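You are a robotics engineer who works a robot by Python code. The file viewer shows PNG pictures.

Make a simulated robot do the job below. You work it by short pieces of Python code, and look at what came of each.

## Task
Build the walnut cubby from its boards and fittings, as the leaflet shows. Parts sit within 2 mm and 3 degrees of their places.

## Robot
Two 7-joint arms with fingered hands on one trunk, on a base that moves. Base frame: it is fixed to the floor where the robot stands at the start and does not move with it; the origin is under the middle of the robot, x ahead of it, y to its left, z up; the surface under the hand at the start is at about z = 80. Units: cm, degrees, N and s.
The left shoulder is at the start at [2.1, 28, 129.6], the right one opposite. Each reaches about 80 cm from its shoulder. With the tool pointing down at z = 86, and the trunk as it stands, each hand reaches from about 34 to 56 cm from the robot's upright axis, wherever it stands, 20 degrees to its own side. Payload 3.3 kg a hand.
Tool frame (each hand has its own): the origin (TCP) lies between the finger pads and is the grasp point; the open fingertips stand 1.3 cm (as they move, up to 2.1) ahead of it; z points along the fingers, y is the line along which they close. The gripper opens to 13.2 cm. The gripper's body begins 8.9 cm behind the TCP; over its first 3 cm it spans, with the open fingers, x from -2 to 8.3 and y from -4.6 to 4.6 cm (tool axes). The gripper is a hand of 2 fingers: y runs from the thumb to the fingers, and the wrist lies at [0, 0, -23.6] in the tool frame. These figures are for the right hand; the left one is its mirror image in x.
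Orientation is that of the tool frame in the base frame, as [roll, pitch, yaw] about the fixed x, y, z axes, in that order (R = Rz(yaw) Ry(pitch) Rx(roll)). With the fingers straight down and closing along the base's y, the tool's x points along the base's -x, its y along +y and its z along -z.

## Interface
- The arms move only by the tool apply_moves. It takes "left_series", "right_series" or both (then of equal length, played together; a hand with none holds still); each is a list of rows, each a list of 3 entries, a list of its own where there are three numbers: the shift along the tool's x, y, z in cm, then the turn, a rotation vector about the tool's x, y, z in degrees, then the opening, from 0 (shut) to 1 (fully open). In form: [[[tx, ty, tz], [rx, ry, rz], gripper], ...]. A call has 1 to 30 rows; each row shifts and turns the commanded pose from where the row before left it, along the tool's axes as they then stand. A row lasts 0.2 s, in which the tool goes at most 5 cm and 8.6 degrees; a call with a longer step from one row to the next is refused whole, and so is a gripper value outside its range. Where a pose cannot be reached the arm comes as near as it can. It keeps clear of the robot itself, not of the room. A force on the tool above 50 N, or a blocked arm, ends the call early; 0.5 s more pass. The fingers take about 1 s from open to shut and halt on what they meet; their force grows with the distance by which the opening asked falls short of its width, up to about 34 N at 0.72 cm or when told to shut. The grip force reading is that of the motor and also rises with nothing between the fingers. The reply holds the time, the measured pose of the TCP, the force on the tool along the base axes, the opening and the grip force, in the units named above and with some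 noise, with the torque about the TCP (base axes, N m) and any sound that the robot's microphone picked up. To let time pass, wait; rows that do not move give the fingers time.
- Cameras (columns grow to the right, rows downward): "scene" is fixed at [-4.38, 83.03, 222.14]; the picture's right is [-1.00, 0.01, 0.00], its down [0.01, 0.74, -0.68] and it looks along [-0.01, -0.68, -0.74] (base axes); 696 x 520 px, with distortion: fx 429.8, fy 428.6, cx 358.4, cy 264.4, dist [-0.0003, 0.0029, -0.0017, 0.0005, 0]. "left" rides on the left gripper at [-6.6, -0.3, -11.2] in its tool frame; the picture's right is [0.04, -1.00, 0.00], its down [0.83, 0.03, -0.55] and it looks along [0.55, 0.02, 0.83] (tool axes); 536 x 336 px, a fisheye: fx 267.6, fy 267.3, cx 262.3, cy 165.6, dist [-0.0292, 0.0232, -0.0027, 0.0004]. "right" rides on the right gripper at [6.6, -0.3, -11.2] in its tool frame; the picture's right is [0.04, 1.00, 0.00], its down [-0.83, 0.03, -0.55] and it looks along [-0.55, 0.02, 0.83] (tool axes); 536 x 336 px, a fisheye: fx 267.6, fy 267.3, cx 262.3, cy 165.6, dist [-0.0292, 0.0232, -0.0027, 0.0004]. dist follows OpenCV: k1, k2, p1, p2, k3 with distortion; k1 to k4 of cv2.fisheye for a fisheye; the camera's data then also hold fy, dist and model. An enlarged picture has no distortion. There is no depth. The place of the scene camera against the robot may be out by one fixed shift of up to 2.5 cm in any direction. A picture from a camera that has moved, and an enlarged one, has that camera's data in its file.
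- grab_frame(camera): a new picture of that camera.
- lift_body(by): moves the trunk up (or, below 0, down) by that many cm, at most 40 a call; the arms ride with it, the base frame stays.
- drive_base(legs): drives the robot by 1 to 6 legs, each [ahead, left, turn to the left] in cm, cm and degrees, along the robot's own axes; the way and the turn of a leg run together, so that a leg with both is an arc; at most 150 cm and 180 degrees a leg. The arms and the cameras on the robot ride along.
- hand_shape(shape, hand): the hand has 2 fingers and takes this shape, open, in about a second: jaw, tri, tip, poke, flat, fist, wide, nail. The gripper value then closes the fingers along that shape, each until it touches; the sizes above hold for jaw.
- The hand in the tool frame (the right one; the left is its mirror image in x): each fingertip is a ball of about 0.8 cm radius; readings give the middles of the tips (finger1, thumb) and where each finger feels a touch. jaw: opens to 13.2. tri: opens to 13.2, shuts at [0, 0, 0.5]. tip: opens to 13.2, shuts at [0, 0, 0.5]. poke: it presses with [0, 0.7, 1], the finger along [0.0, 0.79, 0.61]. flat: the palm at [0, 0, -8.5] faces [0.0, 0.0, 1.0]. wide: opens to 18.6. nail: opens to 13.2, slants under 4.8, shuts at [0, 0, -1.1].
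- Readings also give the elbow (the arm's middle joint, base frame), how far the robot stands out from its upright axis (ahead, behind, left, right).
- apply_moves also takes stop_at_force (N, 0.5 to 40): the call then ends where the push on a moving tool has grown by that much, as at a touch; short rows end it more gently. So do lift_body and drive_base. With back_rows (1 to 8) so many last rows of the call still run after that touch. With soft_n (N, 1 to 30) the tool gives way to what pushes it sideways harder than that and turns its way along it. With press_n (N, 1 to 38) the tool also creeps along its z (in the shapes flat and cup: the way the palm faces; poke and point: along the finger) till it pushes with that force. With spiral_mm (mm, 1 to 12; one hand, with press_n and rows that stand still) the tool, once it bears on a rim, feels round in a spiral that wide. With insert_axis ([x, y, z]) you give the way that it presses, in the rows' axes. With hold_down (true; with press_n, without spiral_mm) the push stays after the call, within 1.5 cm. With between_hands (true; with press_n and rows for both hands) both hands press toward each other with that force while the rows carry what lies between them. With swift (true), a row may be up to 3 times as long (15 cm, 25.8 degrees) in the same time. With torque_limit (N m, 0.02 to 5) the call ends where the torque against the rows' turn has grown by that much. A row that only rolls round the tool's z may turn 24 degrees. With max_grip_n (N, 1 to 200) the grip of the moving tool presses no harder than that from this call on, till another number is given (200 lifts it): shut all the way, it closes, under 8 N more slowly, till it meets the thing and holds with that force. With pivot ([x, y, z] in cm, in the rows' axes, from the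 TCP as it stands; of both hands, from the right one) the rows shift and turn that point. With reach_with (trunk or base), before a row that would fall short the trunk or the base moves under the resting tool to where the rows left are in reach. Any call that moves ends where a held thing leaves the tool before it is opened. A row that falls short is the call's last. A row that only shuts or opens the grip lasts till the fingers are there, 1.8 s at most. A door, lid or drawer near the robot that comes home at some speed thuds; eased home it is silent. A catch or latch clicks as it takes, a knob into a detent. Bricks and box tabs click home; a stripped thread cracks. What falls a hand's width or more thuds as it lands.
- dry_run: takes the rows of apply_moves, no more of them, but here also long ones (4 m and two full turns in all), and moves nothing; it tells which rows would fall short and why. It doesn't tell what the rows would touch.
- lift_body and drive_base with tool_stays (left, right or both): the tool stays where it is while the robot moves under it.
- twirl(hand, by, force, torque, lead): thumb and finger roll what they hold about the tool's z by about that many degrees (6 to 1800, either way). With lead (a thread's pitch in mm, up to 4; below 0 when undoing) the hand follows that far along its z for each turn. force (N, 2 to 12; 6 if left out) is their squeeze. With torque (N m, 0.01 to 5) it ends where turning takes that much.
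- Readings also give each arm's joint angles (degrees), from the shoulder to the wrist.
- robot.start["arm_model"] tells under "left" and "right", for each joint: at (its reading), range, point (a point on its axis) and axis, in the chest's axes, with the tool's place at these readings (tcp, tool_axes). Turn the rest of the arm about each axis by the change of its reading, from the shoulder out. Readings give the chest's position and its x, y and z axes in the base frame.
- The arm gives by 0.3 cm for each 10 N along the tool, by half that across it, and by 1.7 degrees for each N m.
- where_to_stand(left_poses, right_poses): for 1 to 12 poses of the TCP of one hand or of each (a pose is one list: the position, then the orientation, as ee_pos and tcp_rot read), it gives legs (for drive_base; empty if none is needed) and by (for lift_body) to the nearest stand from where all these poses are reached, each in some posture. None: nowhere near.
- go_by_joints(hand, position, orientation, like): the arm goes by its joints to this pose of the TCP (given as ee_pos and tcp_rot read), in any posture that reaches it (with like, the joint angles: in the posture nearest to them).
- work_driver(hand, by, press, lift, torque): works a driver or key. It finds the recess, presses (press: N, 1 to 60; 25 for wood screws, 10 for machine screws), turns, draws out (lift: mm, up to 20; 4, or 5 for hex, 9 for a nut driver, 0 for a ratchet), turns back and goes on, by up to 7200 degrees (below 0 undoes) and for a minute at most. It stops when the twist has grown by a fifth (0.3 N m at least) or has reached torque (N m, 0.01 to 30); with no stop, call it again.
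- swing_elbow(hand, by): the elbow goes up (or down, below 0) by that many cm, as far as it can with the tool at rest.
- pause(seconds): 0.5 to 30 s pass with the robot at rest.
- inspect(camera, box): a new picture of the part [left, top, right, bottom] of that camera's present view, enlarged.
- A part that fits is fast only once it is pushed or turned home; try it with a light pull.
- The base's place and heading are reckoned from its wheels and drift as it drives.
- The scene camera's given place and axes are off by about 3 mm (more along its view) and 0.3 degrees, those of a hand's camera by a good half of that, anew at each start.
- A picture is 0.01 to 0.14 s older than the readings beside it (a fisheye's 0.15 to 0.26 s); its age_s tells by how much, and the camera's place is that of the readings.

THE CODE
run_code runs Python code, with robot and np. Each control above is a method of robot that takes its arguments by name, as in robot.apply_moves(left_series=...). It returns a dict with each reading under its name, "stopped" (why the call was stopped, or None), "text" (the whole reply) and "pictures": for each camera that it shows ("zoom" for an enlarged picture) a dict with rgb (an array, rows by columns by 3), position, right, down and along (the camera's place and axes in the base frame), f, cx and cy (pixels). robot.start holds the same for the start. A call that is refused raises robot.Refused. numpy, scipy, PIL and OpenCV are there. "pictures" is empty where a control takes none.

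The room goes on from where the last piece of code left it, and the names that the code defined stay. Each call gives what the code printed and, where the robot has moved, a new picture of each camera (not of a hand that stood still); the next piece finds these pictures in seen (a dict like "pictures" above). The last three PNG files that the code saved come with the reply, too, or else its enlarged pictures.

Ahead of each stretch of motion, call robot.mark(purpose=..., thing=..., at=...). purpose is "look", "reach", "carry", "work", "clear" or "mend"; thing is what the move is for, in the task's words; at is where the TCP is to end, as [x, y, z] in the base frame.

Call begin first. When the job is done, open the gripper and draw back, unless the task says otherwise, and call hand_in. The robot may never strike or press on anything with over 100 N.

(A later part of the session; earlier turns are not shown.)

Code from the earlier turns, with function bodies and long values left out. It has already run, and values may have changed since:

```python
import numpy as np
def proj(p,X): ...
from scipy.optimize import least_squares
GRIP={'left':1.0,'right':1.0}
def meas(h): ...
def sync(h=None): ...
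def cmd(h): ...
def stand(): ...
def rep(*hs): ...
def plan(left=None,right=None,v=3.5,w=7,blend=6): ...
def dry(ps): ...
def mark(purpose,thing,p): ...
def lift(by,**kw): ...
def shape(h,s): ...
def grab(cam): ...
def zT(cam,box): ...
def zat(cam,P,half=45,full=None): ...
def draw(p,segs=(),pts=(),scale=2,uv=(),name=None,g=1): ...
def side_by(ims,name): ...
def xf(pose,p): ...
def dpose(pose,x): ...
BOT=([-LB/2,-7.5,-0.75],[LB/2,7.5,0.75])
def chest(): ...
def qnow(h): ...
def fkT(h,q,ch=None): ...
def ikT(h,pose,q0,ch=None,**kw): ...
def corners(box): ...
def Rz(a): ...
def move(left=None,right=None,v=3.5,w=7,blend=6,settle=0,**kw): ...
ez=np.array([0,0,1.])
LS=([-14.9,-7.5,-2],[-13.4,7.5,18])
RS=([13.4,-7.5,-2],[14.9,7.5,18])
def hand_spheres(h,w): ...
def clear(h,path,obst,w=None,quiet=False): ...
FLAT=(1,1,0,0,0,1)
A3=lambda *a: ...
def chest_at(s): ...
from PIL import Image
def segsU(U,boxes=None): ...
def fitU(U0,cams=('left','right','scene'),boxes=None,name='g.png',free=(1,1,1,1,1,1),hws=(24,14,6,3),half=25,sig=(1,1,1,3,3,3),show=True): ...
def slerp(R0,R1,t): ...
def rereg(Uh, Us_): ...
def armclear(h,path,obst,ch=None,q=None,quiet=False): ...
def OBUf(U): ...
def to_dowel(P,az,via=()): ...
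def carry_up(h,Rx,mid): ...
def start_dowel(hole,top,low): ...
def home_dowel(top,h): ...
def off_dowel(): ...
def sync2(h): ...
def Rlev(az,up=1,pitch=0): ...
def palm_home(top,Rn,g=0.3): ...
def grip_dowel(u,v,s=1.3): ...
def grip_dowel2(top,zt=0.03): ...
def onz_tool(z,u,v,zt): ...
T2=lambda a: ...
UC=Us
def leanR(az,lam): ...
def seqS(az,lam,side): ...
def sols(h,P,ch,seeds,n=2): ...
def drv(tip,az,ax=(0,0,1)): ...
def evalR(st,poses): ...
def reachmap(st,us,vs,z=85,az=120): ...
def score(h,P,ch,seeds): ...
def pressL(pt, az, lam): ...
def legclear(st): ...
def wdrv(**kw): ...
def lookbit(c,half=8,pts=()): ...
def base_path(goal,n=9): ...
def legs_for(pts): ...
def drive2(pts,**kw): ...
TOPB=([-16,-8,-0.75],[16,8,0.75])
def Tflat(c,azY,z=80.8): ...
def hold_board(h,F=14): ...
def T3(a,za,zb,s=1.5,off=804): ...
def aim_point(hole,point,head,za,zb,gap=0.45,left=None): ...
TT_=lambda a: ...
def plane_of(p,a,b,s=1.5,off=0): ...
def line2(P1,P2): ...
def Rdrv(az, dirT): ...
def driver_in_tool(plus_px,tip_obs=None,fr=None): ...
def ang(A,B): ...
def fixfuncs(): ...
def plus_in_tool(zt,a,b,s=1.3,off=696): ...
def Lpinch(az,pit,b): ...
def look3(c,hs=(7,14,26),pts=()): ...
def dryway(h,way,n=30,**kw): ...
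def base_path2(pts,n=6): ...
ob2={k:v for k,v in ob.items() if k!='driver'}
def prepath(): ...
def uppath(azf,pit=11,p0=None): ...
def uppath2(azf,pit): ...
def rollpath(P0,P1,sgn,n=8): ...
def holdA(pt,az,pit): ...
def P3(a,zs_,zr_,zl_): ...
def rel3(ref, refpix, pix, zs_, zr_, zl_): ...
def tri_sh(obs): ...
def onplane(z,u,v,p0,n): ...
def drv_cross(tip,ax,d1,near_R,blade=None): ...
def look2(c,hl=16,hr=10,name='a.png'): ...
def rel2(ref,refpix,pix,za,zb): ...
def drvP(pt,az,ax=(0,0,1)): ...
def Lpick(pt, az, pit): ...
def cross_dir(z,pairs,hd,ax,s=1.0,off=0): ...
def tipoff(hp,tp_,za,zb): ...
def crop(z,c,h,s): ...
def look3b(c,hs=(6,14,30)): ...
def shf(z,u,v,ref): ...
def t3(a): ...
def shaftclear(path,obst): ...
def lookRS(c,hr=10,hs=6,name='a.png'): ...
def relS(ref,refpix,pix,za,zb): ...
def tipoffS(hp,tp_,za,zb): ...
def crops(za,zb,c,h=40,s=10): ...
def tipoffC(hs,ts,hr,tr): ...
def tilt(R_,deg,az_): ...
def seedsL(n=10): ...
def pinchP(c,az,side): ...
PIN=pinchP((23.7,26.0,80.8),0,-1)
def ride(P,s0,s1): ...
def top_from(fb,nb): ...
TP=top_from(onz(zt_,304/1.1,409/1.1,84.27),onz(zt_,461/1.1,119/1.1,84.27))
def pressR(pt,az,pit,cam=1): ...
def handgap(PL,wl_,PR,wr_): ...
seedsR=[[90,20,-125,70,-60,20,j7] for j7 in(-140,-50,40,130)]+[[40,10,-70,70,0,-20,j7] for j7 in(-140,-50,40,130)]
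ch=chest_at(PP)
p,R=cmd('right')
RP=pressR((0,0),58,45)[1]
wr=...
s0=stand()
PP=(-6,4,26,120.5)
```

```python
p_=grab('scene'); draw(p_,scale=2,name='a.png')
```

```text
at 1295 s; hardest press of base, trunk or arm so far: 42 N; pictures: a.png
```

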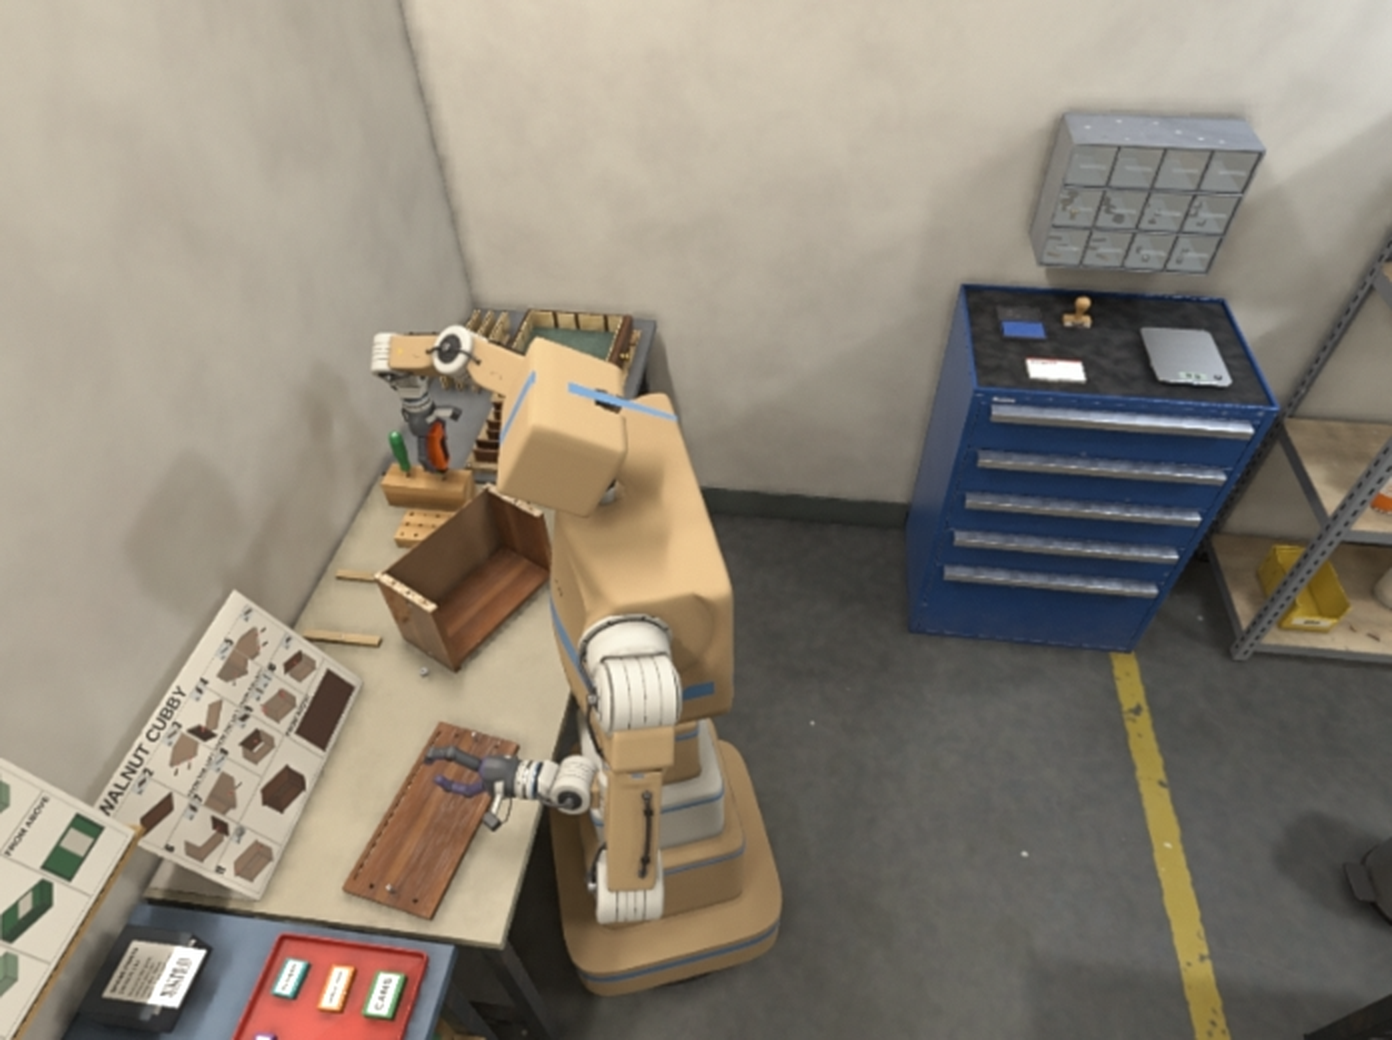

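```python
p0,R0=cmd('right'); RP=pressR((0,0),58,45)[1]; print(np.round(RP,2), np.round(R0,2), ang(R0,RP))
print(fkT('right',qnow('right'),None)[1].round(1) if hasattr(fkT('right',qnow('right'),None)[1],'round') else np.round(fkT('right',qnow('right'),None)[1],1))
def trial(way,h='right',obs=None):
    N,tx=dryway(h,way)
    ps=plan(**{h:way})[h]; c=clear(h,ps,obs or ob2,quiet=True); 
    return N,tx[:150],{k:v[:2] for k,v in c.items() if v[0]<2.5}
ex=[(p0+A3(-2,0,1.0),R0,0.44),(p0+A3(-7.5,0,1.4),R0,0.44)]
cands={}
for nm,mid in {
 'a':[(A3(58,-42,101),tilt(R0,25,-20),0.2),(A3(61,-30,105),tilt(R0,45,0),0.04),(A3(60,-12,107),tilt(R0,45,25)@Rz(60),0.04)],
 'b':[(A3(58,-42,101),tilt(R0,25,-20),0.2),(A3(61,-30,105),tilt(R0,45,0),0.04),(A3(60,-12,107),tilt(R0,45,25)@Rz(-60),0.04)],
 'c':[(A3(59,-41,98),tilt(R0,15,0),0.2),(A3(66,-28,100),tilt(R0,35,0)@Rz(40),0.04),(A3(66,-10,105),tilt(R0,45,25)@Rz(100),0.04)],
 'd':[(A3(59,-41,98),tilt(R0,15,0),0.2),(A3(66,-28,100),tilt(R0,35,0)@Rz(-40),0.04),(A3(66,-10,105),tilt(R0,45,25)@Rz(-100),0.04)],
}.items():
    way=ex+mid+[(A3(54,5,107),RP,0.04)]; cands[nm]=way; print(nm,[round(ang(a[1],b[1])) for a,b in zip(way[:-1],way[1:])],trial(way))
```

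```text
[[ 0.37  0.85  0.37]
 [ 0.6  -0.53  0.6 ]
 [ 0.71 -0.   -0.71]] [[-1.    0.   -0.02]
 [ 0.    1.   -0.01]
 [ 0.02 -0.01 -1.  ]] 126.531619662863
[[ 19.3 -17.  131.4]
 [ 21.6 -23.2 131.4]
 [ 28.5 -28.5 131.4]
 [ 46.  -39.2 129.3]
 [ 64.2 -45.3 123.6]
 [ 64.3 -49.2 117.7]
 [ 64.2 -49.2 112.2]]
a [0, 25, 23, 69, 74] (31, 'right hand would fall short: row 22, 23, 24, 25, 26, 27, 28, 29, 30 (row 22: joint 7 at its end (1 is at the shoulder); short by 1.5 cm and 6.0 degree', {'driver': (-0.0, 0)})
b [0, 25, 23, 56, 169] (43, 'every row is in reach', {'driver': (-0.0, 0)})
c [0, 15, 45, 68, 38] (28, 'right hand would fall short: row 23, 24, 25, 26, 27 (row 23: joint 5, 7 at its end (1 is at the shoulder); short by 2.3 cm and 5.0 degrees; another po', {'driver': (-0.0, 0)})
d [0, 15, 44, 58, 130] (40, 'every row is in reach', {'driver': (-0.0, 0)})
at 1295 s; hardest press of base, trunk or arm so far: 42 N; pictures: scene
```

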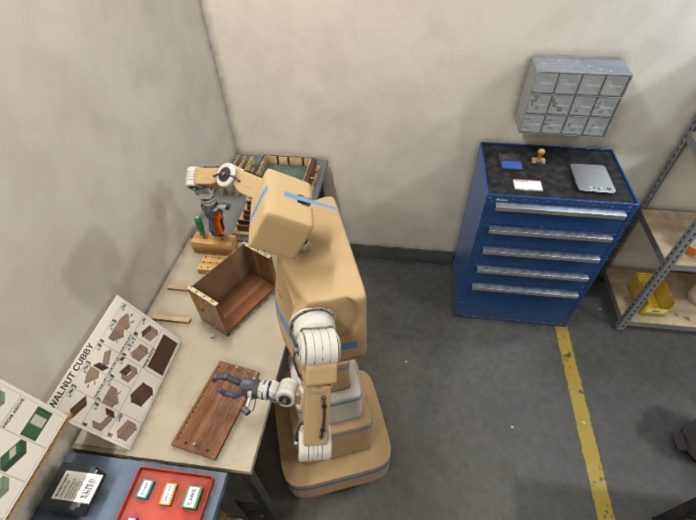

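```python
ch=chest()
def jpath(h,way,step=3,ch=None):
    ps=plan(**{h:way})[h]; q=qnow(h)
    for i,x in enumerate(ps):
        q,e,m_=ikT(h,x[:2],q,ch,iters=25)
        if i%step==0 or i==len(ps)-1: print('  ',i,x[0].round(1),np.round(q).astype(int),'e%.1f m%d'%(e,m_))
    return q
for nm in 'ad': print(nm); jpath('right',cands[nm])
print(sols('right',(A3(54,5,107),RP),ch,seedsR,n=5))
```

```text
a
   0 [ 63.3 -49.3  94.3] [  86   59 -118   31  -72   25   -4] e0.0 m12
   3 [ 57.2 -47.   97.1] [ 79  89 -89  88 -75  -5  19] e0.0 m9
   6 [ 58.7 -39.5 101.7] [ 59  96 -67 123 -67 -25  44] e0.0 m17
   9 [ 60.7 -29.8 104.8] [ 52  89 -58 137 -65 -43  62] e0.0 m7
   12 [ 60.6 -23.6 105.7] [ 78  79 -79 139 -75 -41  95] e0.0 m5
   15 [ 60.3 -18.2 106.3] [ 95  71 -97 139 -71 -39 121] e0.0 m4
   18 [ 59.9 -12.7 106.9] [  97   64 -100  139  -67  -41  146] e0.0 m5
   21 [ 58.5  -7.8 107. ] [  99   56 -101  137  -66  -37  170] e0.0 m1
   24 [ 56.8  -3.  107. ] [ 90  51 -88 134 -68 -33 172] e5.8 m0
   27 [ 55.1   1.8 107. ] [ 73  46 -69 131 -73 -34 172] e10.9 m0
   30 [ 54.   5. 107.] [ 58  38 -51 129 -82 -38 172] e13.5 m0
d
   0 [ 63.3 -49.3  94.3] [  86   59 -119   31  -72   25   -4] e0.0 m12
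   3 [ 57.8 -45.7  96.4] [ 80  87 -90  85 -74  -2  18] e0.0 m9
   6 [ 60.9 -37.4  98.6] [ 69  87 -77 108 -68 -17  28] e0.0 m15
   9 [ 64.2 -31.4  99.5] [ 70  80 -79 114 -66 -30  19] e0.0 m18
   12 [ 66.  -25.2 100.8] [ 72  74 -81 118 -63 -39   5] e0.0 m21
   15 [ 66.  -18.7 102.6] [ 76  68 -83 122 -62 -42  -9] e0.0 m22
   18 [ 66.  -12.4 104.3] [ 79  62 -85 122 -59 -42 -25] e0.0 m21
   21 [ 64.8  -8.5 105.2] [ 77  60 -84 125 -56 -44 -45] e0.0 m19
   24 [ 62.9  -6.1 105.5] [ 73  60 -81 128 -52 -47 -67] e0.0 m15
   27 [ 61.   -3.7 105.8] [ 69  59 -78 130 -49 -47 -90] e0.0 m13
   30 [ 59.1  -1.4 106.2] [  69   57  -77  132  -49  -45 -109] e0.0 m12
   33 [ 57.2   1.  106.5] [  73   54  -79  132  -51  -42 -125] e0.0 m12
   36 [ 55.3   3.4 106.8] [  80   49  -85  131  -53  -38 -138] e0.0 m12
   39 [ 54.   5. 107.] [  87   45  -91  130  -53  -35 -145] e0.0 m13
[([71, 43, -69, 130, -68, -36, -147], 14, 11)]
at 1295 s; hardest press of base, trunk or arm so far: 42 N; pictures: none, as the robot has not moved
```

```python
print(PP, PIN)
chP=chest_at((-6,4,26,120.5))
for az,pit in((65,28),(65,45),(55,40),(45,40)):
  for pt in((48.5,23.7),(38,25.3),(30,32)):
    P=pressR(pt,az,pit); print(az,pit,pt,sols('right',P,chP,seedsR+[[71,43,-69,130,-68,-36,-147],[71,43,-69,130,-68,-36,147]],n=3))
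```

```text
(-6, 4, 26, 120.5) (array([23.7, 26. , 80.8]), array([[ 0., -0.,  1.],
       [-1., -0.,  0.],
       [ 0., -1.,  0.]]))
65 28 (48.5, 23.7) [([36, 19, -49, 73, -18, -18, 130], 42, 13), ([80, 14, -142, 72, 23, -20, -163], 5, 18)]
65 28 (38, 25.3) [([31, 21, -66, 92, -1, -32, 132], 40, 9), ([80, 10, -142, 91, 26, -41, -170], 2, 13)]
65 28 (30, 32) [([47, 9, -97, 87, 17, -44, 148], 24, 7), ([76, -4, -136, 87, 15, -51, -162], 10, 10)]
65 45 (48.5, 23.7) [([44, 11, -40, 67, -41, -36, 135], 34, 13), ([45, 12, -43, 67, -41, -35, 138], 34, 13), ([86, 13, -128, 72, -10, -11, -158], 14, 18)]
65 45 (38, 25.3) [([33, 10, -46, 89, -36, -52, 141], 31, 8), ([85, 11, -123, 91, -16, -32, -153], 19, 15)]
65 45 (30, 32) [([77, -2, -112, 84, -29, -41, -150], 21, 12), ([77, -3, -113, 84, -28, -40, -150], 20, 12), ([38, 1, -64, 85, -23, -58, 146], 24, 5)]
55 40 (48.5, 23.7) [([39, 13, -46, 76, -24, -41, 137], 35, 12), ([38, 12, -44, 76, -24, -42, 135], 35, 11), ([36, 11, -42, 76, -24, -43, 133], 34, 11)]
55 40 (38, 25.3) [([35, 14, -63, 93, -10, -55, 143], 29, 8), ([33, 13, -60, 93, -9, -55, 139], 33, 7), ([82, 8, -124, 93, -15, -46, -146], 23, 13)]
55 40 (30, 32) [([43, 1, -82, 86, 0, -62, 152], 20, 5), ([70, -4, -108, 84, -26, -56, -150], 19, 10)]
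45 40 (48.5, 23.7) [([37, 10, -50, 78, -10, -51, 137], 33, 10), ([38, 11, -52, 78, -11, -50, 139], 33, 10), ([81, 11, -121, 77, -17, -37, -145], 26, 16)]
45 40 (38, 25.3) [([75, 7, -112, 90, -29, -57, -140], 30, 12), ([75, 6, -113, 90, -29, -57, -139], 29, 12), ([76, 6, -114, 90, -29, -56, -137], 29, 12)]
45 40 (30, 32) [([62, -7, -100, 80, -31, -67, -151], 16, 8), ([43, -4, -87, 81, 15, -70, 150], 19, 4), ([43, -4, -88, 81, 14, -70, 150], 19, 4)]
at 1295 s; hardest press of base, trunk or arm so far: 42 N; pictures: none, as the robot has not moved
```

```python
for back in(-60,-80):
  mid=[(A3(58.5,-42,98),tilt(R0,12,0),0.3),(A3(65,-28,101),tilt(R0,35,0)@Rz(15),0.04),(A3(65,-10,105),tilt(R0,48,25)@Rz(30),0.04)]
  way=ex+mid+[(A3(57,6,107),RP@Rz(back),0.04)]
  print(back,[round(ang(a[1],b[1])) for a,b in zip(way[:-1],way[1:])],trial(way)); 
  ps=plan(right=way)['right']; armclear('right',ps,ob2); clear('right',ps[3:],ob2)
  cands[back]=way
jpath('right',cands[-60])
```

```text
-60 [0, 12, 27, 29, 47] (23, 'every row is in reach', {'driver': (-0.0, 0)})
right arm {'driver': (5.7, 0)}
right {'B': (3.7, 12, [0.0, -2.4, -1.5]), 'panel': (3.5, 12, [0.0, -2.4, -1.5]), 'driver': (2.7, 1, [0.0, -3.8, -1.5])}
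-80 [0, 12, 27, 29, 32] (21, 'every row is in reach', {'driver': (-0.0, 0)})
right arm {'driver': (5.7, 0)}
right {'B': (3.7, 11, [0.0, -1.1, 0.5]), 'panel': (3.7, 12, [0.0, -2.4, -1.5]), 'driver': (2.7, 1, [0.0, -3.8, -1.5])}
   0 [ 63.3 -49.3  94.3] [  86   59 -119   31  -72   26   -4] e0.0 m12
   3 [ 57.6 -45.9  96.5] [ 81  87 -91  84 -75  -1  17] e0.0 m8
   6 [ 60.9 -36.7  99.1] [ 70  88 -77 109 -68 -15  44] e0.0 m16
   9 [ 64.5 -27.5 101.1] [ 71  78 -78 119 -66 -33  68] e0.0 m18
   12 [ 65.  -17.6 103.3] [ 76  69 -82 124 -62 -39  87] e0.0 m19
   15 [ 63.8  -7.9 105.2] [ 78  58 -83 126 -60 -43 107] e0.0 m18
   18 [ 60.4  -0.9 106.1] [ 83  50 -85 124 -60 -35 131] e0.0 m19
   21 [ 57.4   5.2 106.9] [ 78  44 -78 122 -59 -32 145] e0.0 m21
   22 [ 57.   6. 107.] [ 76  43 -77 122 -59 -32 146] e0.0 m22
at 1295 s; hardest press of base, trunk or arm so far: 42 N; pictures: scene
```

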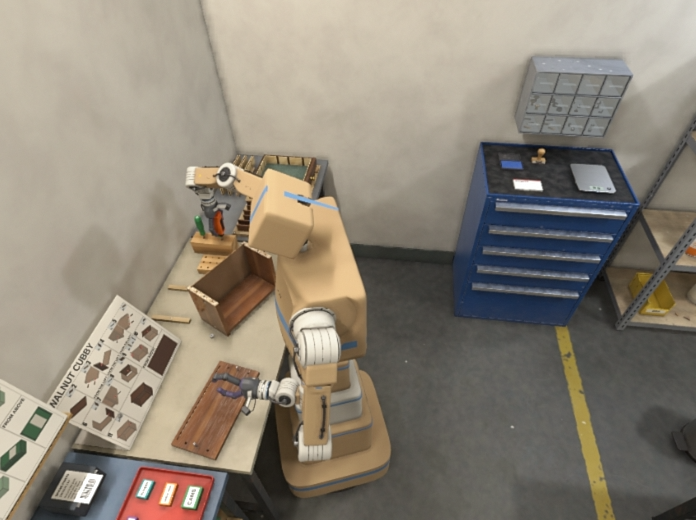

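```python
way=cands[-80]
mark('clear','driver',way[-1][0]); r=move(right=way,v=3.2,w=7); rep('right')
z1=zat('scene',[A3(65,-49,80),A3(65,-49,103),A3(74,-49,100)],14); draw(z1,scale=1.3,name='a.png')
```

```text
>> hardest press of base, trunk or arm so far: 42 N
R p [ 56.82   6.02 107.09] z [0.376, 0.597, -0.708] y [0.516, 0.5, 0.696] | lag [-0.18  0.02  0.09] [-0.1 -0.1 -0.1] | F [-0.4  0.2 -0.1] M [ 0.04  0.03 -0.01] open 0.61 grip 0.0 q [  96   43 -102  124  -44  -30  132]
t 1300.3 stand [ 10.01   2.48  20.02 131.25] stopped None
at 1300 s; hardest press of base, trunk or arm so far: 42 N; pictures: scene, right, a.png
```

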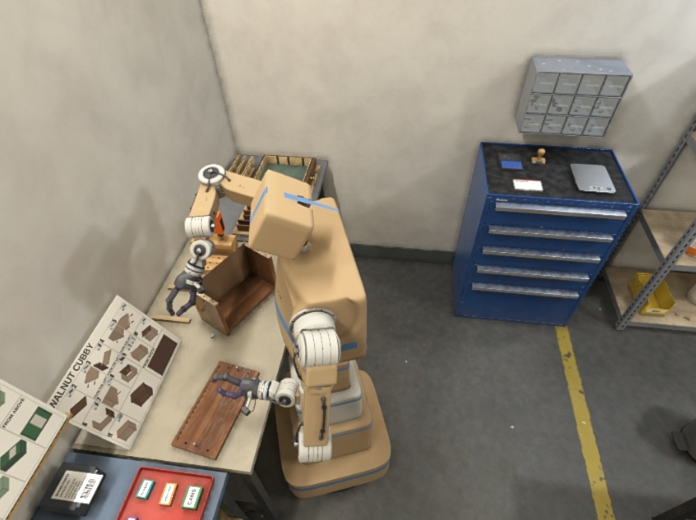

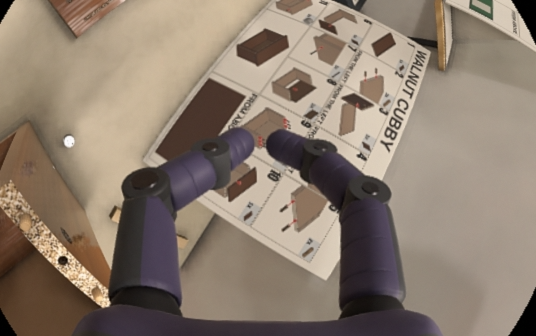

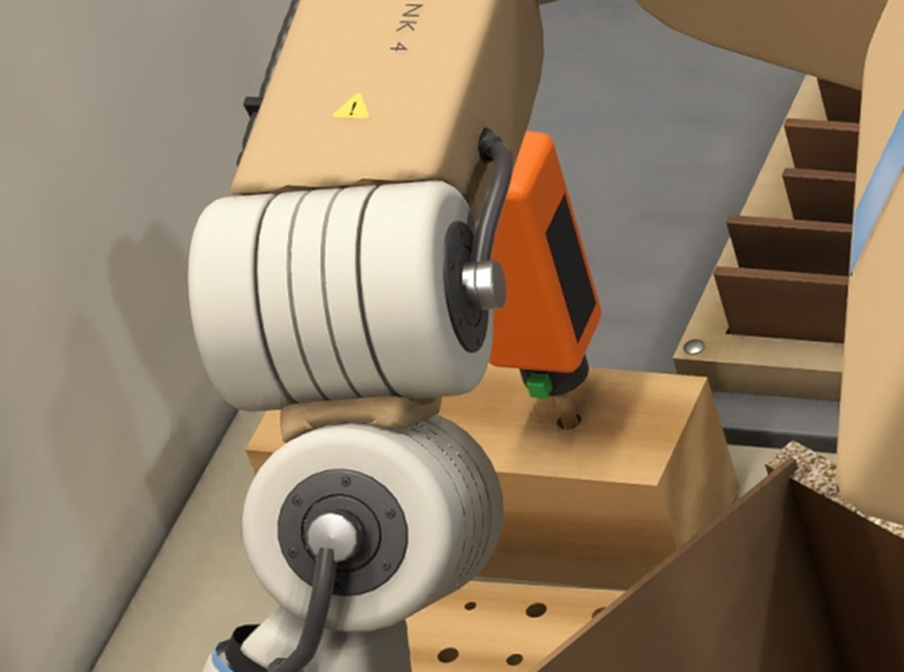

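```python
za=zT('right',[205,95,305,215]); im=Image.fromarray(za['rgb']).rotate(58,expand=True,resample=Image.BICUBIC); im.save('a.png')
zb=zT('right',[150,0,330,190]); im=Image.fromarray(zb['rgb']).rotate(115,expand=True,resample=Image.BICUBIC); im.save('b.png')
zc=zT('scene',[60,385,150,452]); Image.fromarray(zc['rgb']).rotate(-55,expand=True,resample=Image.BICUBIC).save('c.png')
```

```text
at 1300 s; hardest press of base, trunk or arm so far: 42 N; pictures: a.png, b.png, c.png
```

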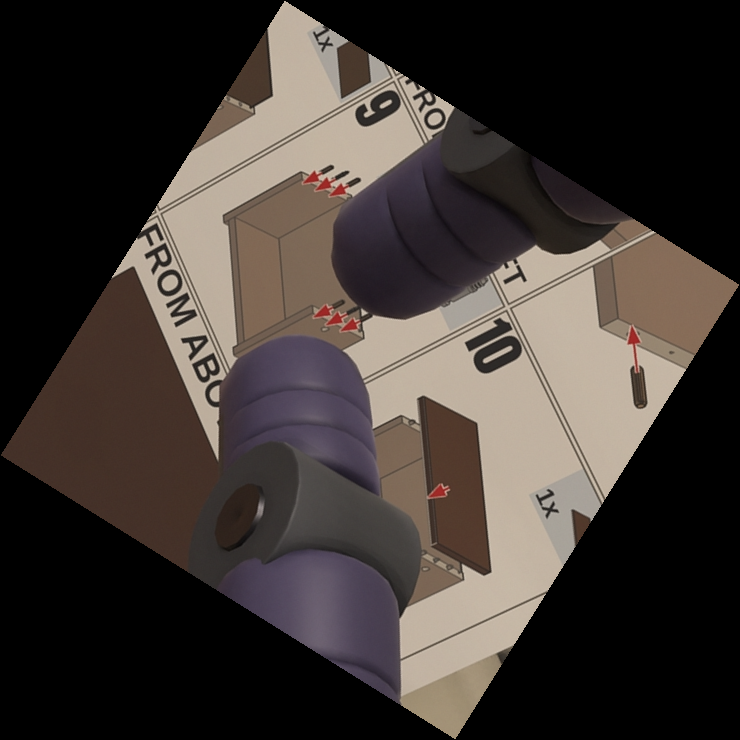

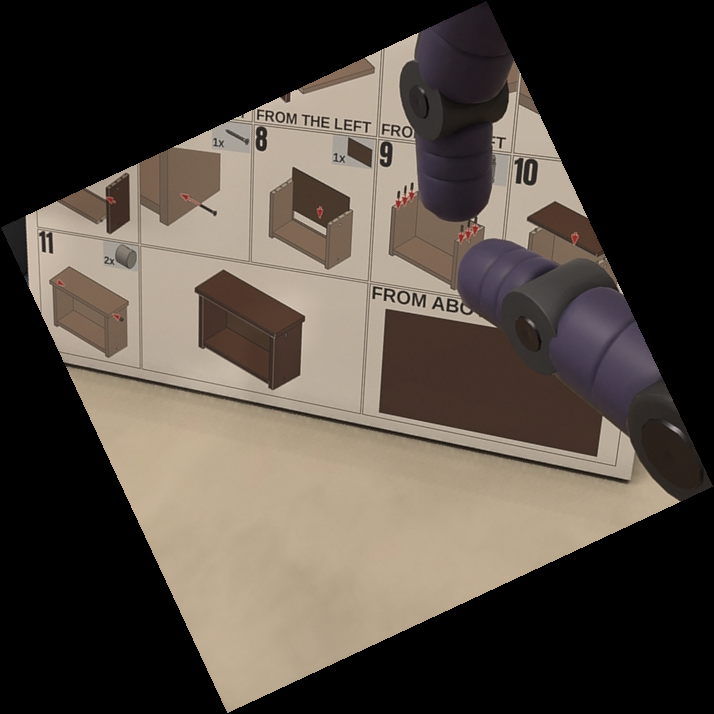

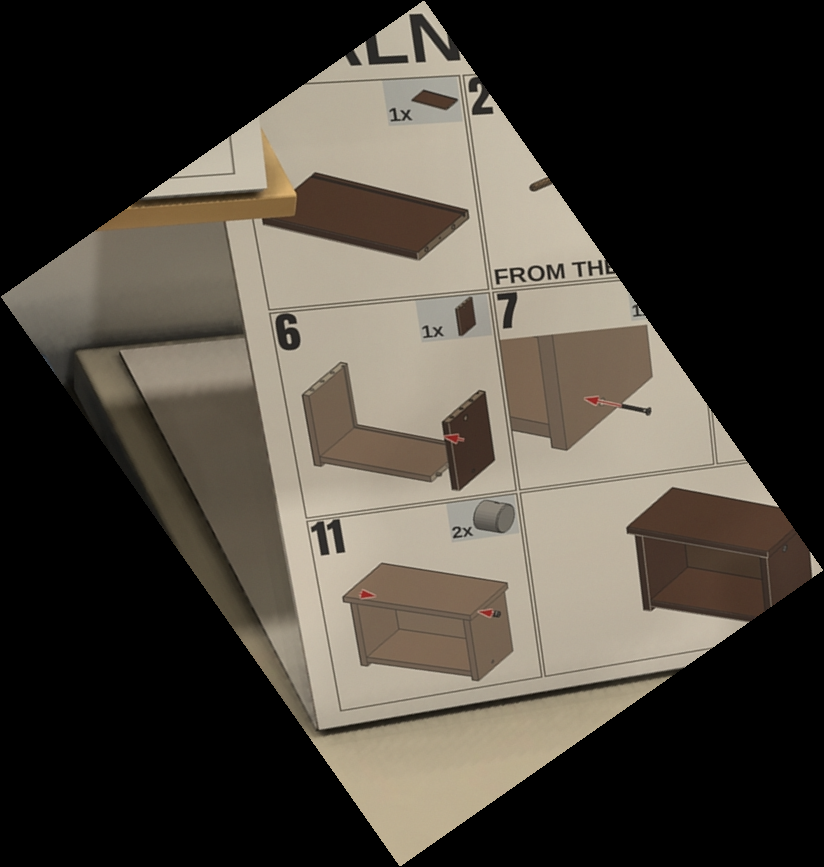

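```python
s0=np.array(stand()); pts=[(-6,4,26)]
path=[(x[0],x[1],x[2],s0[3]) for x in base_path2(pts,8)]+[(-6,4,26,z) for z in(128,124,120.5)]
print([legclear(np.array(x[:3])) for x in path[:7]])
for h in('left','right'):
    P=cmd(h); ps=[ride(P,s0,s)+(GRIP[h],) for s in path]; print(h,ps[-1][0]); clear(h,ps,ob2)
    _,pts_=fkT(h,qnow(h),None); X=np.vstack([np.linspace(pts_[3],pts_[4],8),np.linspace(pts_[4],pts_[6],4)]); o={}
    for i,s in enumerate(path):
        Xs=np.array([ride((x,np.eye(3)),s0,s)[0] for x in X])
        for k,(pose,(lo,hi)) in ob2.items():
            Y=(Xs-pose[0])@pose[1]; d=(np.linalg.norm(np.maximum(np.maximum(np.array(lo)-Y,Y-np.array(hi)),0),axis=1)-4.5).min()
            if d<o.get(k,(8,))[0]: o[k]=(round(d,1),i)
    print(' arm',o)
```

```text
[np.float64(7.6), np.float64(9.0), np.float64(10.6), np.float64(12.5), np.float64(14.4), np.float64(16.6), np.float64(18.8)]
left [21.18 29.92 86.19]
left {'table': (3.8, 9, [-0.0, 3.3, 0.5])}
 arm {}
right [40.36 12.39 96.25]
right {}
 arm {}
at 1300 s; hardest press of base, trunk or arm so far: 42 N; pictures: none, as the robot has not moved
```

```python
mark('reach','top',A3(23,26,81)); r=drive2([(-6,4,26)]); print(r['stopped'])
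r=lift(120.5-stand()[3]); r=shape('left','jaw'); rep()
```

```text
>> hardest press of base, trunk or arm so far: 42 N
None
>> hardest press of base, trunk or arm so far: 42 N
>> hardest press of base, trunk or arm so far: 42 N
L p [20.29 30.05 86.18] z [0.995, 0.103, -0.002] y [-0.002, 0.005, -1.0] | lag [ 0.03  0.01 -0.04] [0. 0. 0.] | F [ 0.3 -0.7 -0.6] M [-0.    0.02  0.01] open 12.74 grip 0.0 q [  -4   29  -72  107   54    4 -168]
R p [39.52 12.59 96.43] z [0.308, 0.637, -0.707] y [0.456, 0.553, 0.697] | lag [ 0.1   0.09 -0.08] [ 0.1  0.1 -0. ] | F [-0.8  0.6  0.2] M [-0.04 -0.01 -0.02] open 0.62 grip 0.1 q [ 70  42 -65 124 -68 -34 127]
t 1304.9 stand [ -6.37   4.24  26.02 120.5 ] stopped None
at 1305 s; hardest press of base, trunk or arm so far: 42 N; pictures: scene, right, left
```

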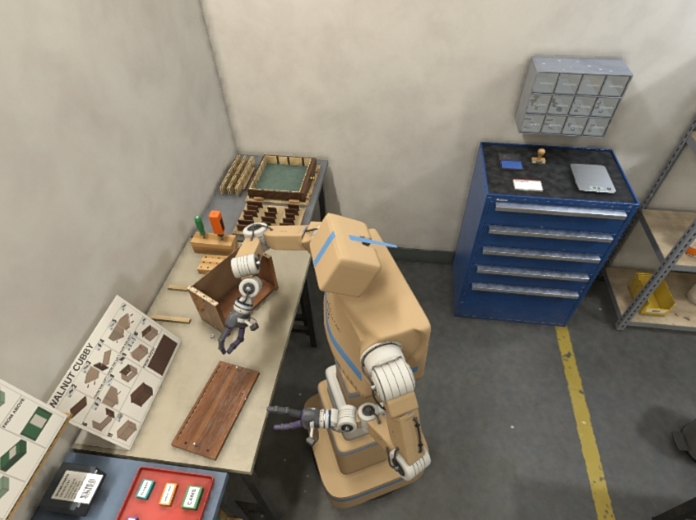

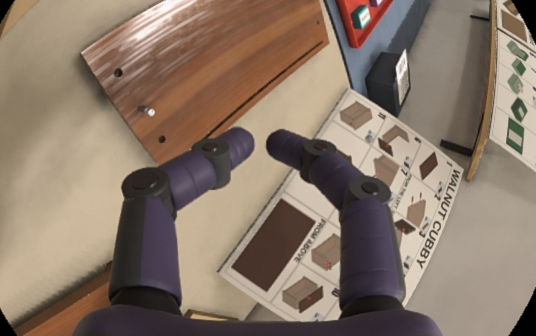

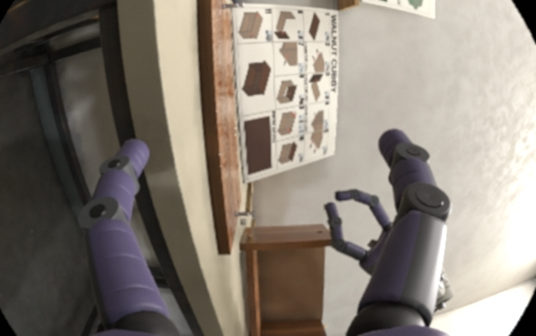

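```python
print(TOPB,BOT,LS,RS,FLAT)
bolts=lambda U:[xf(U,[sx*14.15,-0.5,0.75+2.72]) for sx in(-1,1)]
pr=grab('right'); pl=grab('left'); ps_=zat('scene',[xf(TP,c) for c in corners(TOPB)],12)
side_by([draw(pr,segs=segsU(TP,(TOPB,)),pts=bolts(TP),scale=1.6),draw(ps_,segs=segsU(TP,(TOPB,)),pts=bolts(TP),scale=1.0)],'a.png')
draw(pl,segs=segsU(TP,(TOPB,))+segsU(UC,(BOT,LS,RS)),pts=bolts(TP),scale=3,name='b.png')
```

```text
([-16, -8, -0.75], [16, 8, 0.75]) ([-13.4, -7.5, -0.75], [13.4, 7.5, 0.75]) ([-14.9, -7.5, -2], [-13.4, 7.5, 18]) ([13.4, -7.5, -2], [14.9, 7.5, 18]) (1, 1, 0, 0, 0, 1)
at 1305 s; hardest press of base, trunk or arm so far: 42 N; pictures: a.png, b.png
```

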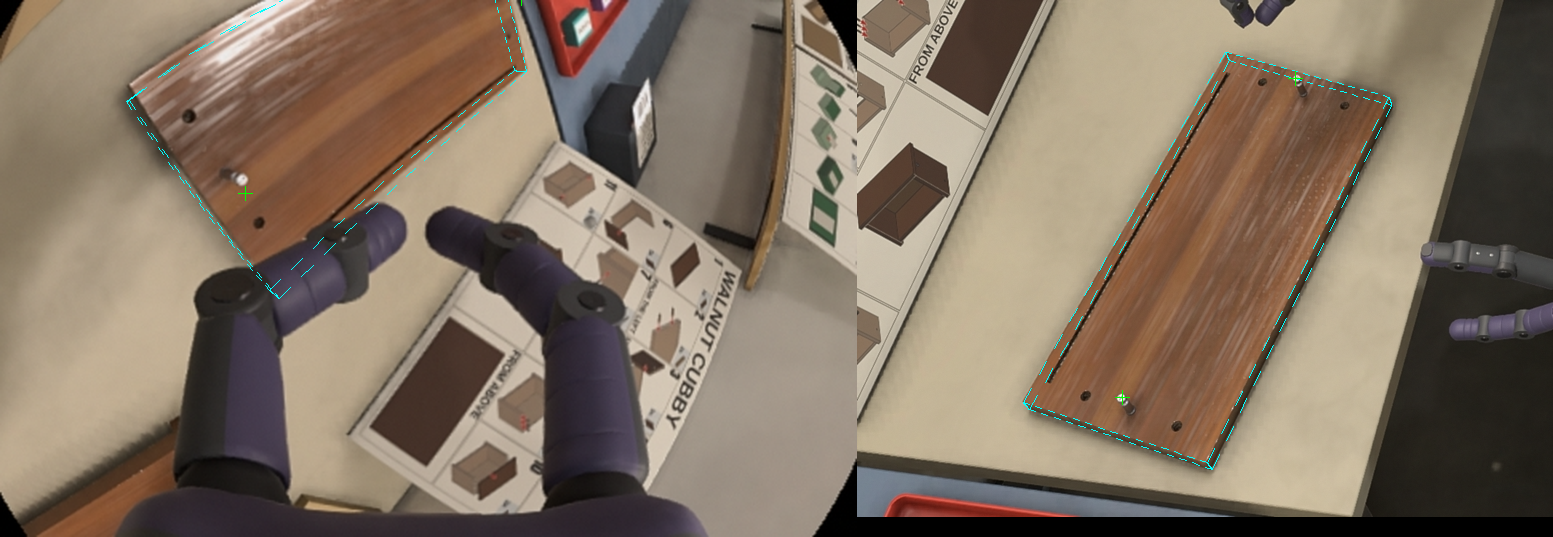

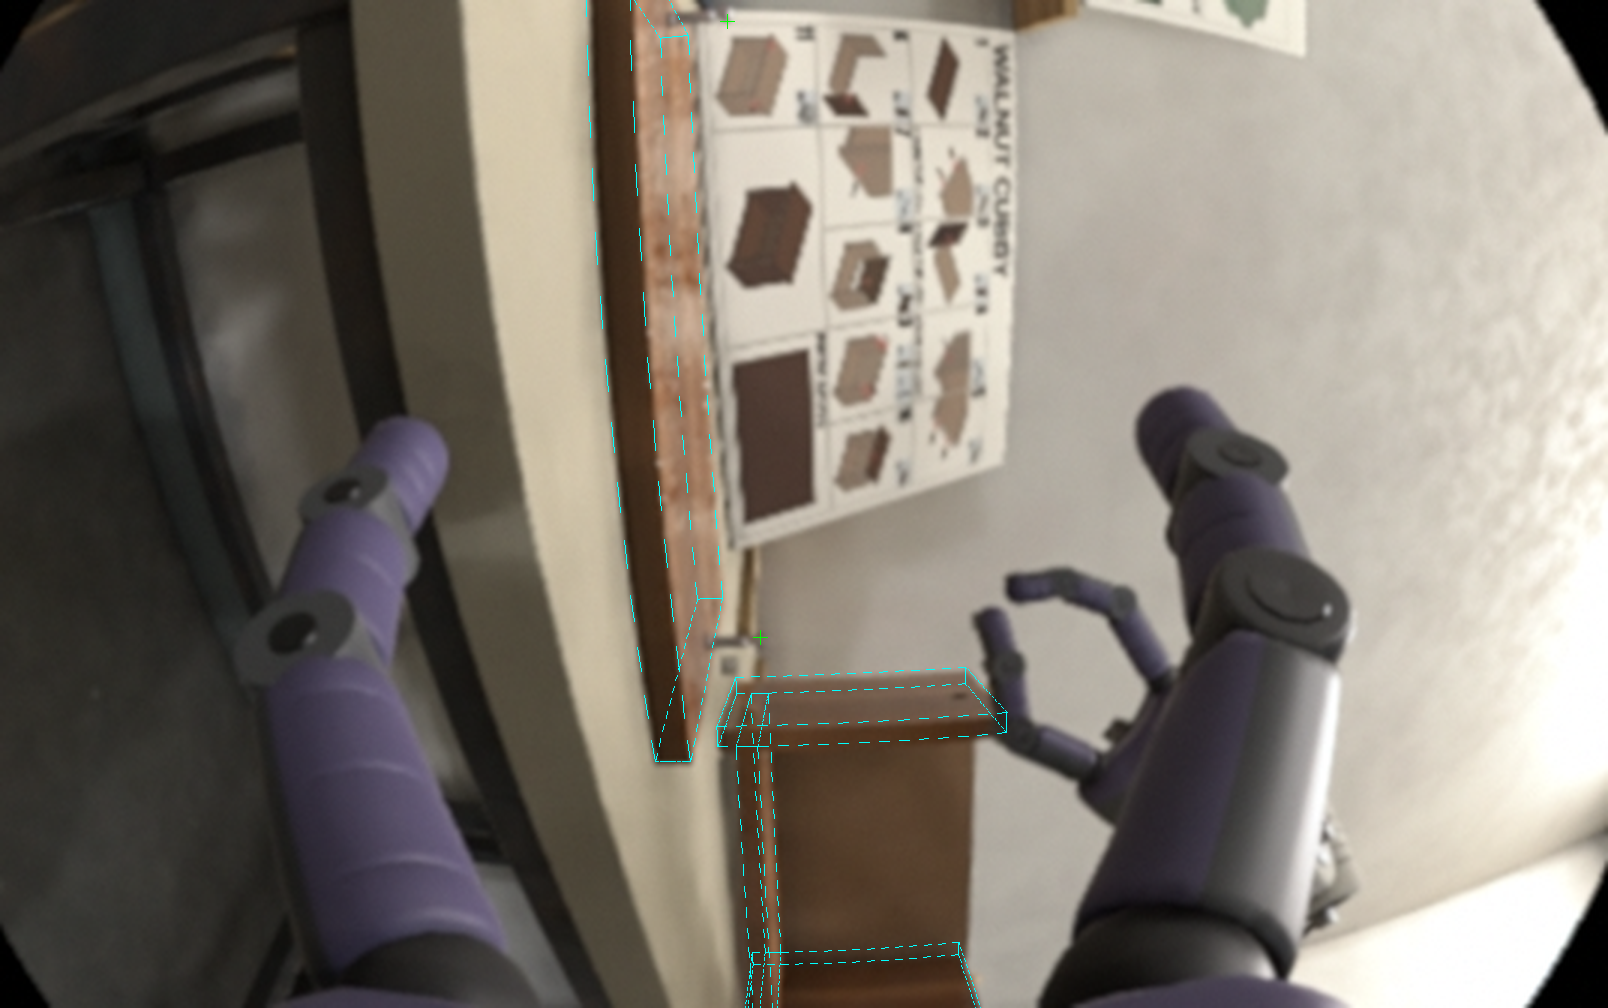

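```python
def fit_pts(pose,obs,free=FLAT,sig=(3,3,1,3,3,10)):
    fr=np.array(free,bool)
    def full(x): y=np.zeros(6); y[fr]=x; return y
    def res(x):
        c=dpose(pose,full(x)); return np.r_[np.concatenate([(proj(p,xf(c,X))[0]-np.array(uv))/np.hypot(0.6,p['f']*0.0005) for p,X,uv in obs]),x/np.array(sig)[fr]]
    s=least_squares(res,np.zeros(fr.sum())); print('d',full(s.x).round(2),'res',s.fun[:-fr.sum()].round(1)); return dpose(pose,full(s.x))
off=ps_['rgb'].shape[1]; o=int(536*1.6)
S=lambda x,y:(x-o,y)
Ts=fit_pts(TP,[(ps_,[-14.15,-0.5,3.47],S(1299,80)),(ps_,[14.15,-0.5,3.47],S(1121,398)),(ps_,[-14.15,3.5,.75],S(1262,82)),(ps_,[-14.15,-4.5,.75],S(1345,105.5)),(ps_,[14.15,3.5,.75],S(1085.5,396)),(ps_,[14.15,-4.5,.75],S(1176.5,426))])
r_=lambda x,y:(x/1.6,y/1.6)
Th=fit_pts(TP,[(pr,[-14.15,-0.5,3.47],r_(241.5,179)),(pr,[-14.15,-4.5,.75],r_(189,116.5)),(pr,[-14.15,3.5,.75],r_(259,222.5)),(pr,[16,8,.75],r_(526,66)),(pl,[-14.15,-0.5,3.47],(754/3,642/3)),(pl,[14.15,-0.5,3.47],(724/3,15/3))])
print(Ts[0],Th[0])
Uh,_=fitU(UC,cams=('left',),free=FLAT,hws=(24,14,6,3),show=False); Us,_=fitU(UC,cams=('scene',),free=FLAT,hws=(14,6,3),show=False); print(Uh[0],Us[0])
```

```text
d [ -1.01   0.15   0.     0.     0.   177.85] res [  2.   -0.4  -3.8  -2.9  80.4  24.4 -72.2 -21.6  80.4  26.7 -87.4 -32.2]
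d [  5.05  -1.36   0.     0.     0.   152.97] res [  12.9    0.6   57.2  121.8  -30.2 -119.9    1.6  -22.7    3.    -9.1   12.7   54.6]
[41.62 25.73 80.8 ] [47.68 24.21 80.8 ]
fit: d [-0.5  -0.03  0.    0.    0.   -0.32] inliers 170/180
fit: d [-0.    0.    0.    0.    0.    0.06] inliers 224/233
[ 48.01 -19.53  82.05] [ 48.51 -19.49  82.05]
at 1305 s; hardest press of base, trunk or arm so far: 42 N; pictures: 2712_zoom.png, 2714_zoom.png
```

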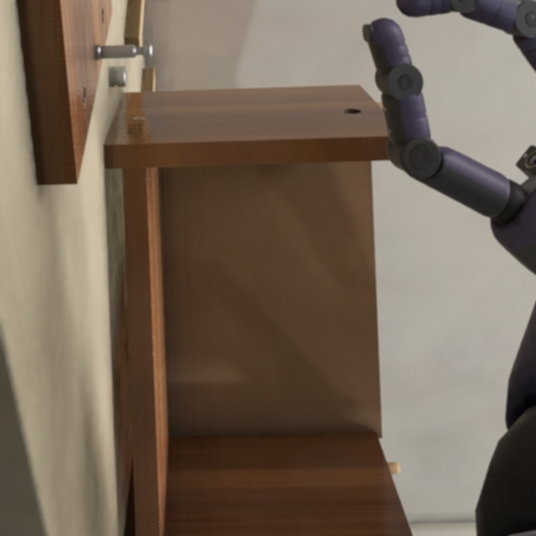

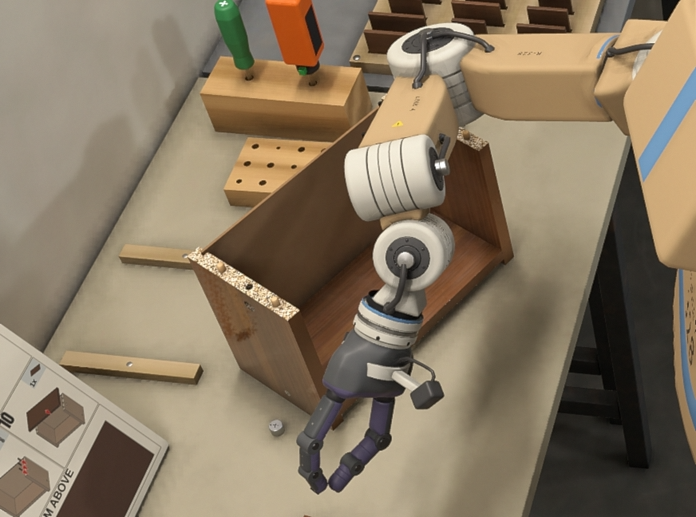

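```python
Ts=fit_pts(TP,[(ps_,[14.15,-0.5,3.47],S(1299,80)),(ps_,[-14.15,-0.5,3.47],S(1121,398)),(ps_,[14.15,3.5,.75],S(1262,82)),(ps_,[14.15,-4.5,.75],S(1345,105.5)),(ps_,[-14.15,3.5,.75],S(1085.5,396)),(ps_,[-14.15,-4.5,.75],S(1176.5,426))])
Th=fit_pts(TP,[(pr,[14.15,-0.5,3.47],r_(241.5,179)),(pr,[14.15,-4.5,.75],r_(189,116.5)),(pr,[14.15,3.5,.75],r_(259,222.5)),(pr,[-16,8,.75],r_(526,66)),(pl,[14.15,-0.5,3.47],(754/3,642/3)),(pl,[-14.15,-0.5,3.47],(724/3,15/3))])
print(Ts[0],Th[0])
```

```text
d [-0.05  0.04  0.    0.    0.   -0.64] res [-1.7 -0.6  0.  -0.5  1.   1.   0.   1.2  0.4 -0.7  0.2 -0.1]
d [-0.6   0.35  0.    0.    0.   -0.48] res [-0.1  0.4 -1.3 -0.1  0.2 -0.1  0.4  0.6  3.1 -0.8  1.2 -1.2]
[42.58 25.62 80.8 ] [42.03 25.92 80.8 ]
at 1305 s; hardest press of base, trunk or arm so far: 42 N; pictures: none, as the robot has not moved
```

```python
rereg((Ts[0]+A3(-0.54,0.22,0),Ts[1]),Ts); TP=Ts; ob2['top']=(TP,TOPB); sync(); rep()
ch=chest()
for az in(-10,0,5):
    print('L',az,sols('left',pinchP((23.7,25.5,80.8),az,-1),ch,[qnow('left')]+list(seedsL()),n=2))
PINL=pinchP((23.7,25.5,80.8),-3,-1)
def pressR2(pt,az,pit,roll):
    R_=pressR((0,0),az,pit)[1]@Rz(roll); S_=hand_spheres('right',0.5); X=S_[:,:3]@R_.T; j=np.argmin(X[:,2]-S_[:,3]); 
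    return (A3(pt[0],pt[1],81.55)-(X[j]-ez*0.8),R_),S_[j,:3],np.sort(X[:,2]-S_[:,3])[:4]-(X[j,2]-S_[j,3])
for roll in(0,-30,-45,-60,-90):
  for az,pit in((65,45),(75,45),(60,55),(75,55)):
    Pe,tp_,dz=pressR2((30.7,25),az,pit,roll); Ps,_,_=pressR2((49,24.5),az,pit,roll)
    print(roll,az,pit,'gap',handgap(PINL,3.5,Pe,0.5),tp_.round(1),dz.round(2),sols('right',Ps,ch,[qnow('right')],n=1),sols('right',Pe,ch,[qnow('right')],n=1))
```

```text
rereg: yaw 0.00 shift at object [-0.54  0.22  0.  ]
L p [20.83 29.83 86.18] z [0.995, 0.103, -0.002] y [-0.002, 0.005, -1.0] | lag [0. 0. 0.] [0. 0. 0.] | F [ 0.3 -0.7 -0.6] M [-0.    0.02  0.01] open 12.74 grip 0.0 q [  -4   29  -72  107   54    4 -168]
R p [40.06 12.37 96.43] z [0.308, 0.637, -0.707] y [0.456, 0.553, 0.697] | lag [0. 0. 0.] [0. 0. 0.] | F [-0.8  0.6  0.2] M [-0.04 -0.01 -0.02] open 0.62 grip 0.1 q [ 70  42 -65 124 -68 -34 127]
t 1304.9 stand [ -5.83   4.02  26.02 120.5 ] stopped None
L -10 [([16, 28, -94, 86, 56, 8, -146], 26, 11), ([-19, -10, 7, 88, -47, 11, 158], 13, 4)]
L 0 [([11, 21, -91, 84, 64, 4, -152], 20, 9), ([9, 21, -87, 85, 61, 6, -153], 19, 9)]
L 5 [([8, 17, -88, 82, 67, 3, -154], 17, 7), ([6, 17, -85, 83, 64, 5, -156], 16, 7)]
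0 65 45 gap 0.5 [0.  1.  0.5] [0.   0.   0.47 0.47] [([47, 11, -45, 67, -39, -36, 139], 33, 13)] [([34, 13, -63, 102, -27, -62, 151], 21, 5)]
0 75 45 gap 0.9 [0.  1.  0.5] [0.   0.   0.47 0.47] [([51, 12, -46, 59, -46, -25, 133], 35, 14)] [([33, 13, -55, 100, -40, -52, 148], 24, 7)]
0 60 55 gap 0.7 [0.  1.  0.5] [0.   0.   0.55 0.55] [([52, 3, -39, 57, -48, -48, 142], 26, 11)] [([30, -2, -44, 94, -51, -76, 156], 16, 3)]
0 75 55 gap 0.9 [0.  1.  0.5] [0.   0.   0.55 0.55] [([62, 7, -53, 47, -54, -25, 141], 30, 14)] [([33, 0, -39, 91, -68, -64, 155], 16, 5)]
-30 65 45 gap 2.4 [ 0.  -1.   0.5] [0.   0.31 0.62 0.73] [([62, 17, -73, 64, -34, -21, 130], 40, 17)] [([46, 17, -72, 101, -33, -56, 138], 34, 8)]
-30 75 45 gap 3.1 [ 0.  -1.   0.5] [0.   0.31 0.62 0.73] [([69, 17, -85, 57, -32, -4, 130], 40, 17)] [([47, 19, -69, 99, -38, -45, 132], 40, 10)]
-30 60 55 gap 2.2 [ 0.  -1.   0.5] [0.   0.41 0.6  0.83] [([67, 9, -70, 53, -48, -26, 136], 32, 15)] [([36, 1, -46, 92, -61, -71, 139], 23, 5)]
-30 75 55 gap 3.1 [ 0.  -1.   0.5] [0.   0.41 0.6  0.83] [([78, 7, -95, 45, -41, 3, 138], 30, 15)] [([55, 11, -68, 90, -59, -44, 148], 24, 11)]
-45 65 45 gap 2.8 [ 0.  -1.   0.5] [0.   0.24 0.48 0.53] [([69, 18, -87, 65, -30, -17, 126], 41, 18)] [([53, 17, -80, 101, -33, -54, 132], 40, 9)]
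-45 75 45 gap 3.5 [ 0.  -1.   0.5] [0.   0.24 0.48 0.53] [([72, 17, -91, 58, -29, -2, 120], 40, 18)] [([58, 20, -84, 99, -33, -41, 128], 43, 11)]
-45 60 55 gap 2.5 [ 0.  -1.   0.5] [0.   0.36 0.72 0.85] [([73, 9, -86, 54, -44, -17, 134], 32, 15)] [([38, 1, -48, 91, -63, -70, 128], 21, 6)]
-45 75 55 gap 3.4 [ 0.  -1.   0.5] [0.   0.36 0.72 0.85] [([78, 7, -96, 45, -41, 3, 123], 30, 15)] [([62, 12, -78, 91, -55, -39, 140], 29, 12)]
-60 65 45 gap 3.3 [ 0.  -1.   0.5] [0.   0.19 0.37 0.38] [([69, 17, -87, 65, -30, -17, 112], 40, 17)] [([59, 16, -88, 101, -33, -52, 125], 39, 10)]
-60 75 45 gap 3.9 [ 0.  -1.   0.5] [0.   0.19 0.37 0.38] [([71, 17, -90, 58, -30, -3, 104], 40, 17)] [([58, 19, -84, 99, -33, -41, 114], 42, 11)]
-60 60 55 gap 3.0 [ 0.  -1.   0.5] [0.   0.32 0.64 0.76] [([74, 8, -87, 54, -44, -17, 120], 31, 15)] [([64, 7, -83, 92, -60, -50, 148], 24, 11)]
-60 75 55 gap 3.9 [ 0.  -1.   0.5] [0.   0.32 0.64 0.76] [([80, 7, -100, 46, -39, 5, 113], 30, 15)] [([72, 11, -92, 92, -48, -33, 135], 34, 13)]
-90 65 45 gap 4.2 [ 0.  -1.   0.5] [0.   0.15 0.24 0.3 ] [([70, 17, -89, 66, -29, -17, 84], 40, 17)] [([58, 16, -87, 101, -33, -53, 94], 39, 10)]
-90 75 45 gap 4.6 [ 0.  -1.   0.5] [0.   0.15 0.24 0.3 ] [([71, 17, -90, 60, -30, -4, 75], 40, 17)] [([59, 19, -86, 99, -33, -42, 85], 42, 11)]
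-90 60 55 gap 4.0 [ 0.  -1.   0.5] [0.   0.28 0.57 0.65] [([73, 8, -84, 54, -45, -19, 89], 31, 15)] [([75, 4, -97, 92, -55, -43, 130], 27, 12)]
-90 75 55 gap 4.6 [ 0.  -1.   0.5] [0.   0.28 0.57 0.65] [([78, 7, -95, 47, -42, 1, 79], 30, 15)] [([70, 11, -90, 92, -50, -35, 104], 34, 13)]
at 1305 s; hardest press of base, trunk or arm so far: 42 N; pictures: none, as the robot has not moved
```

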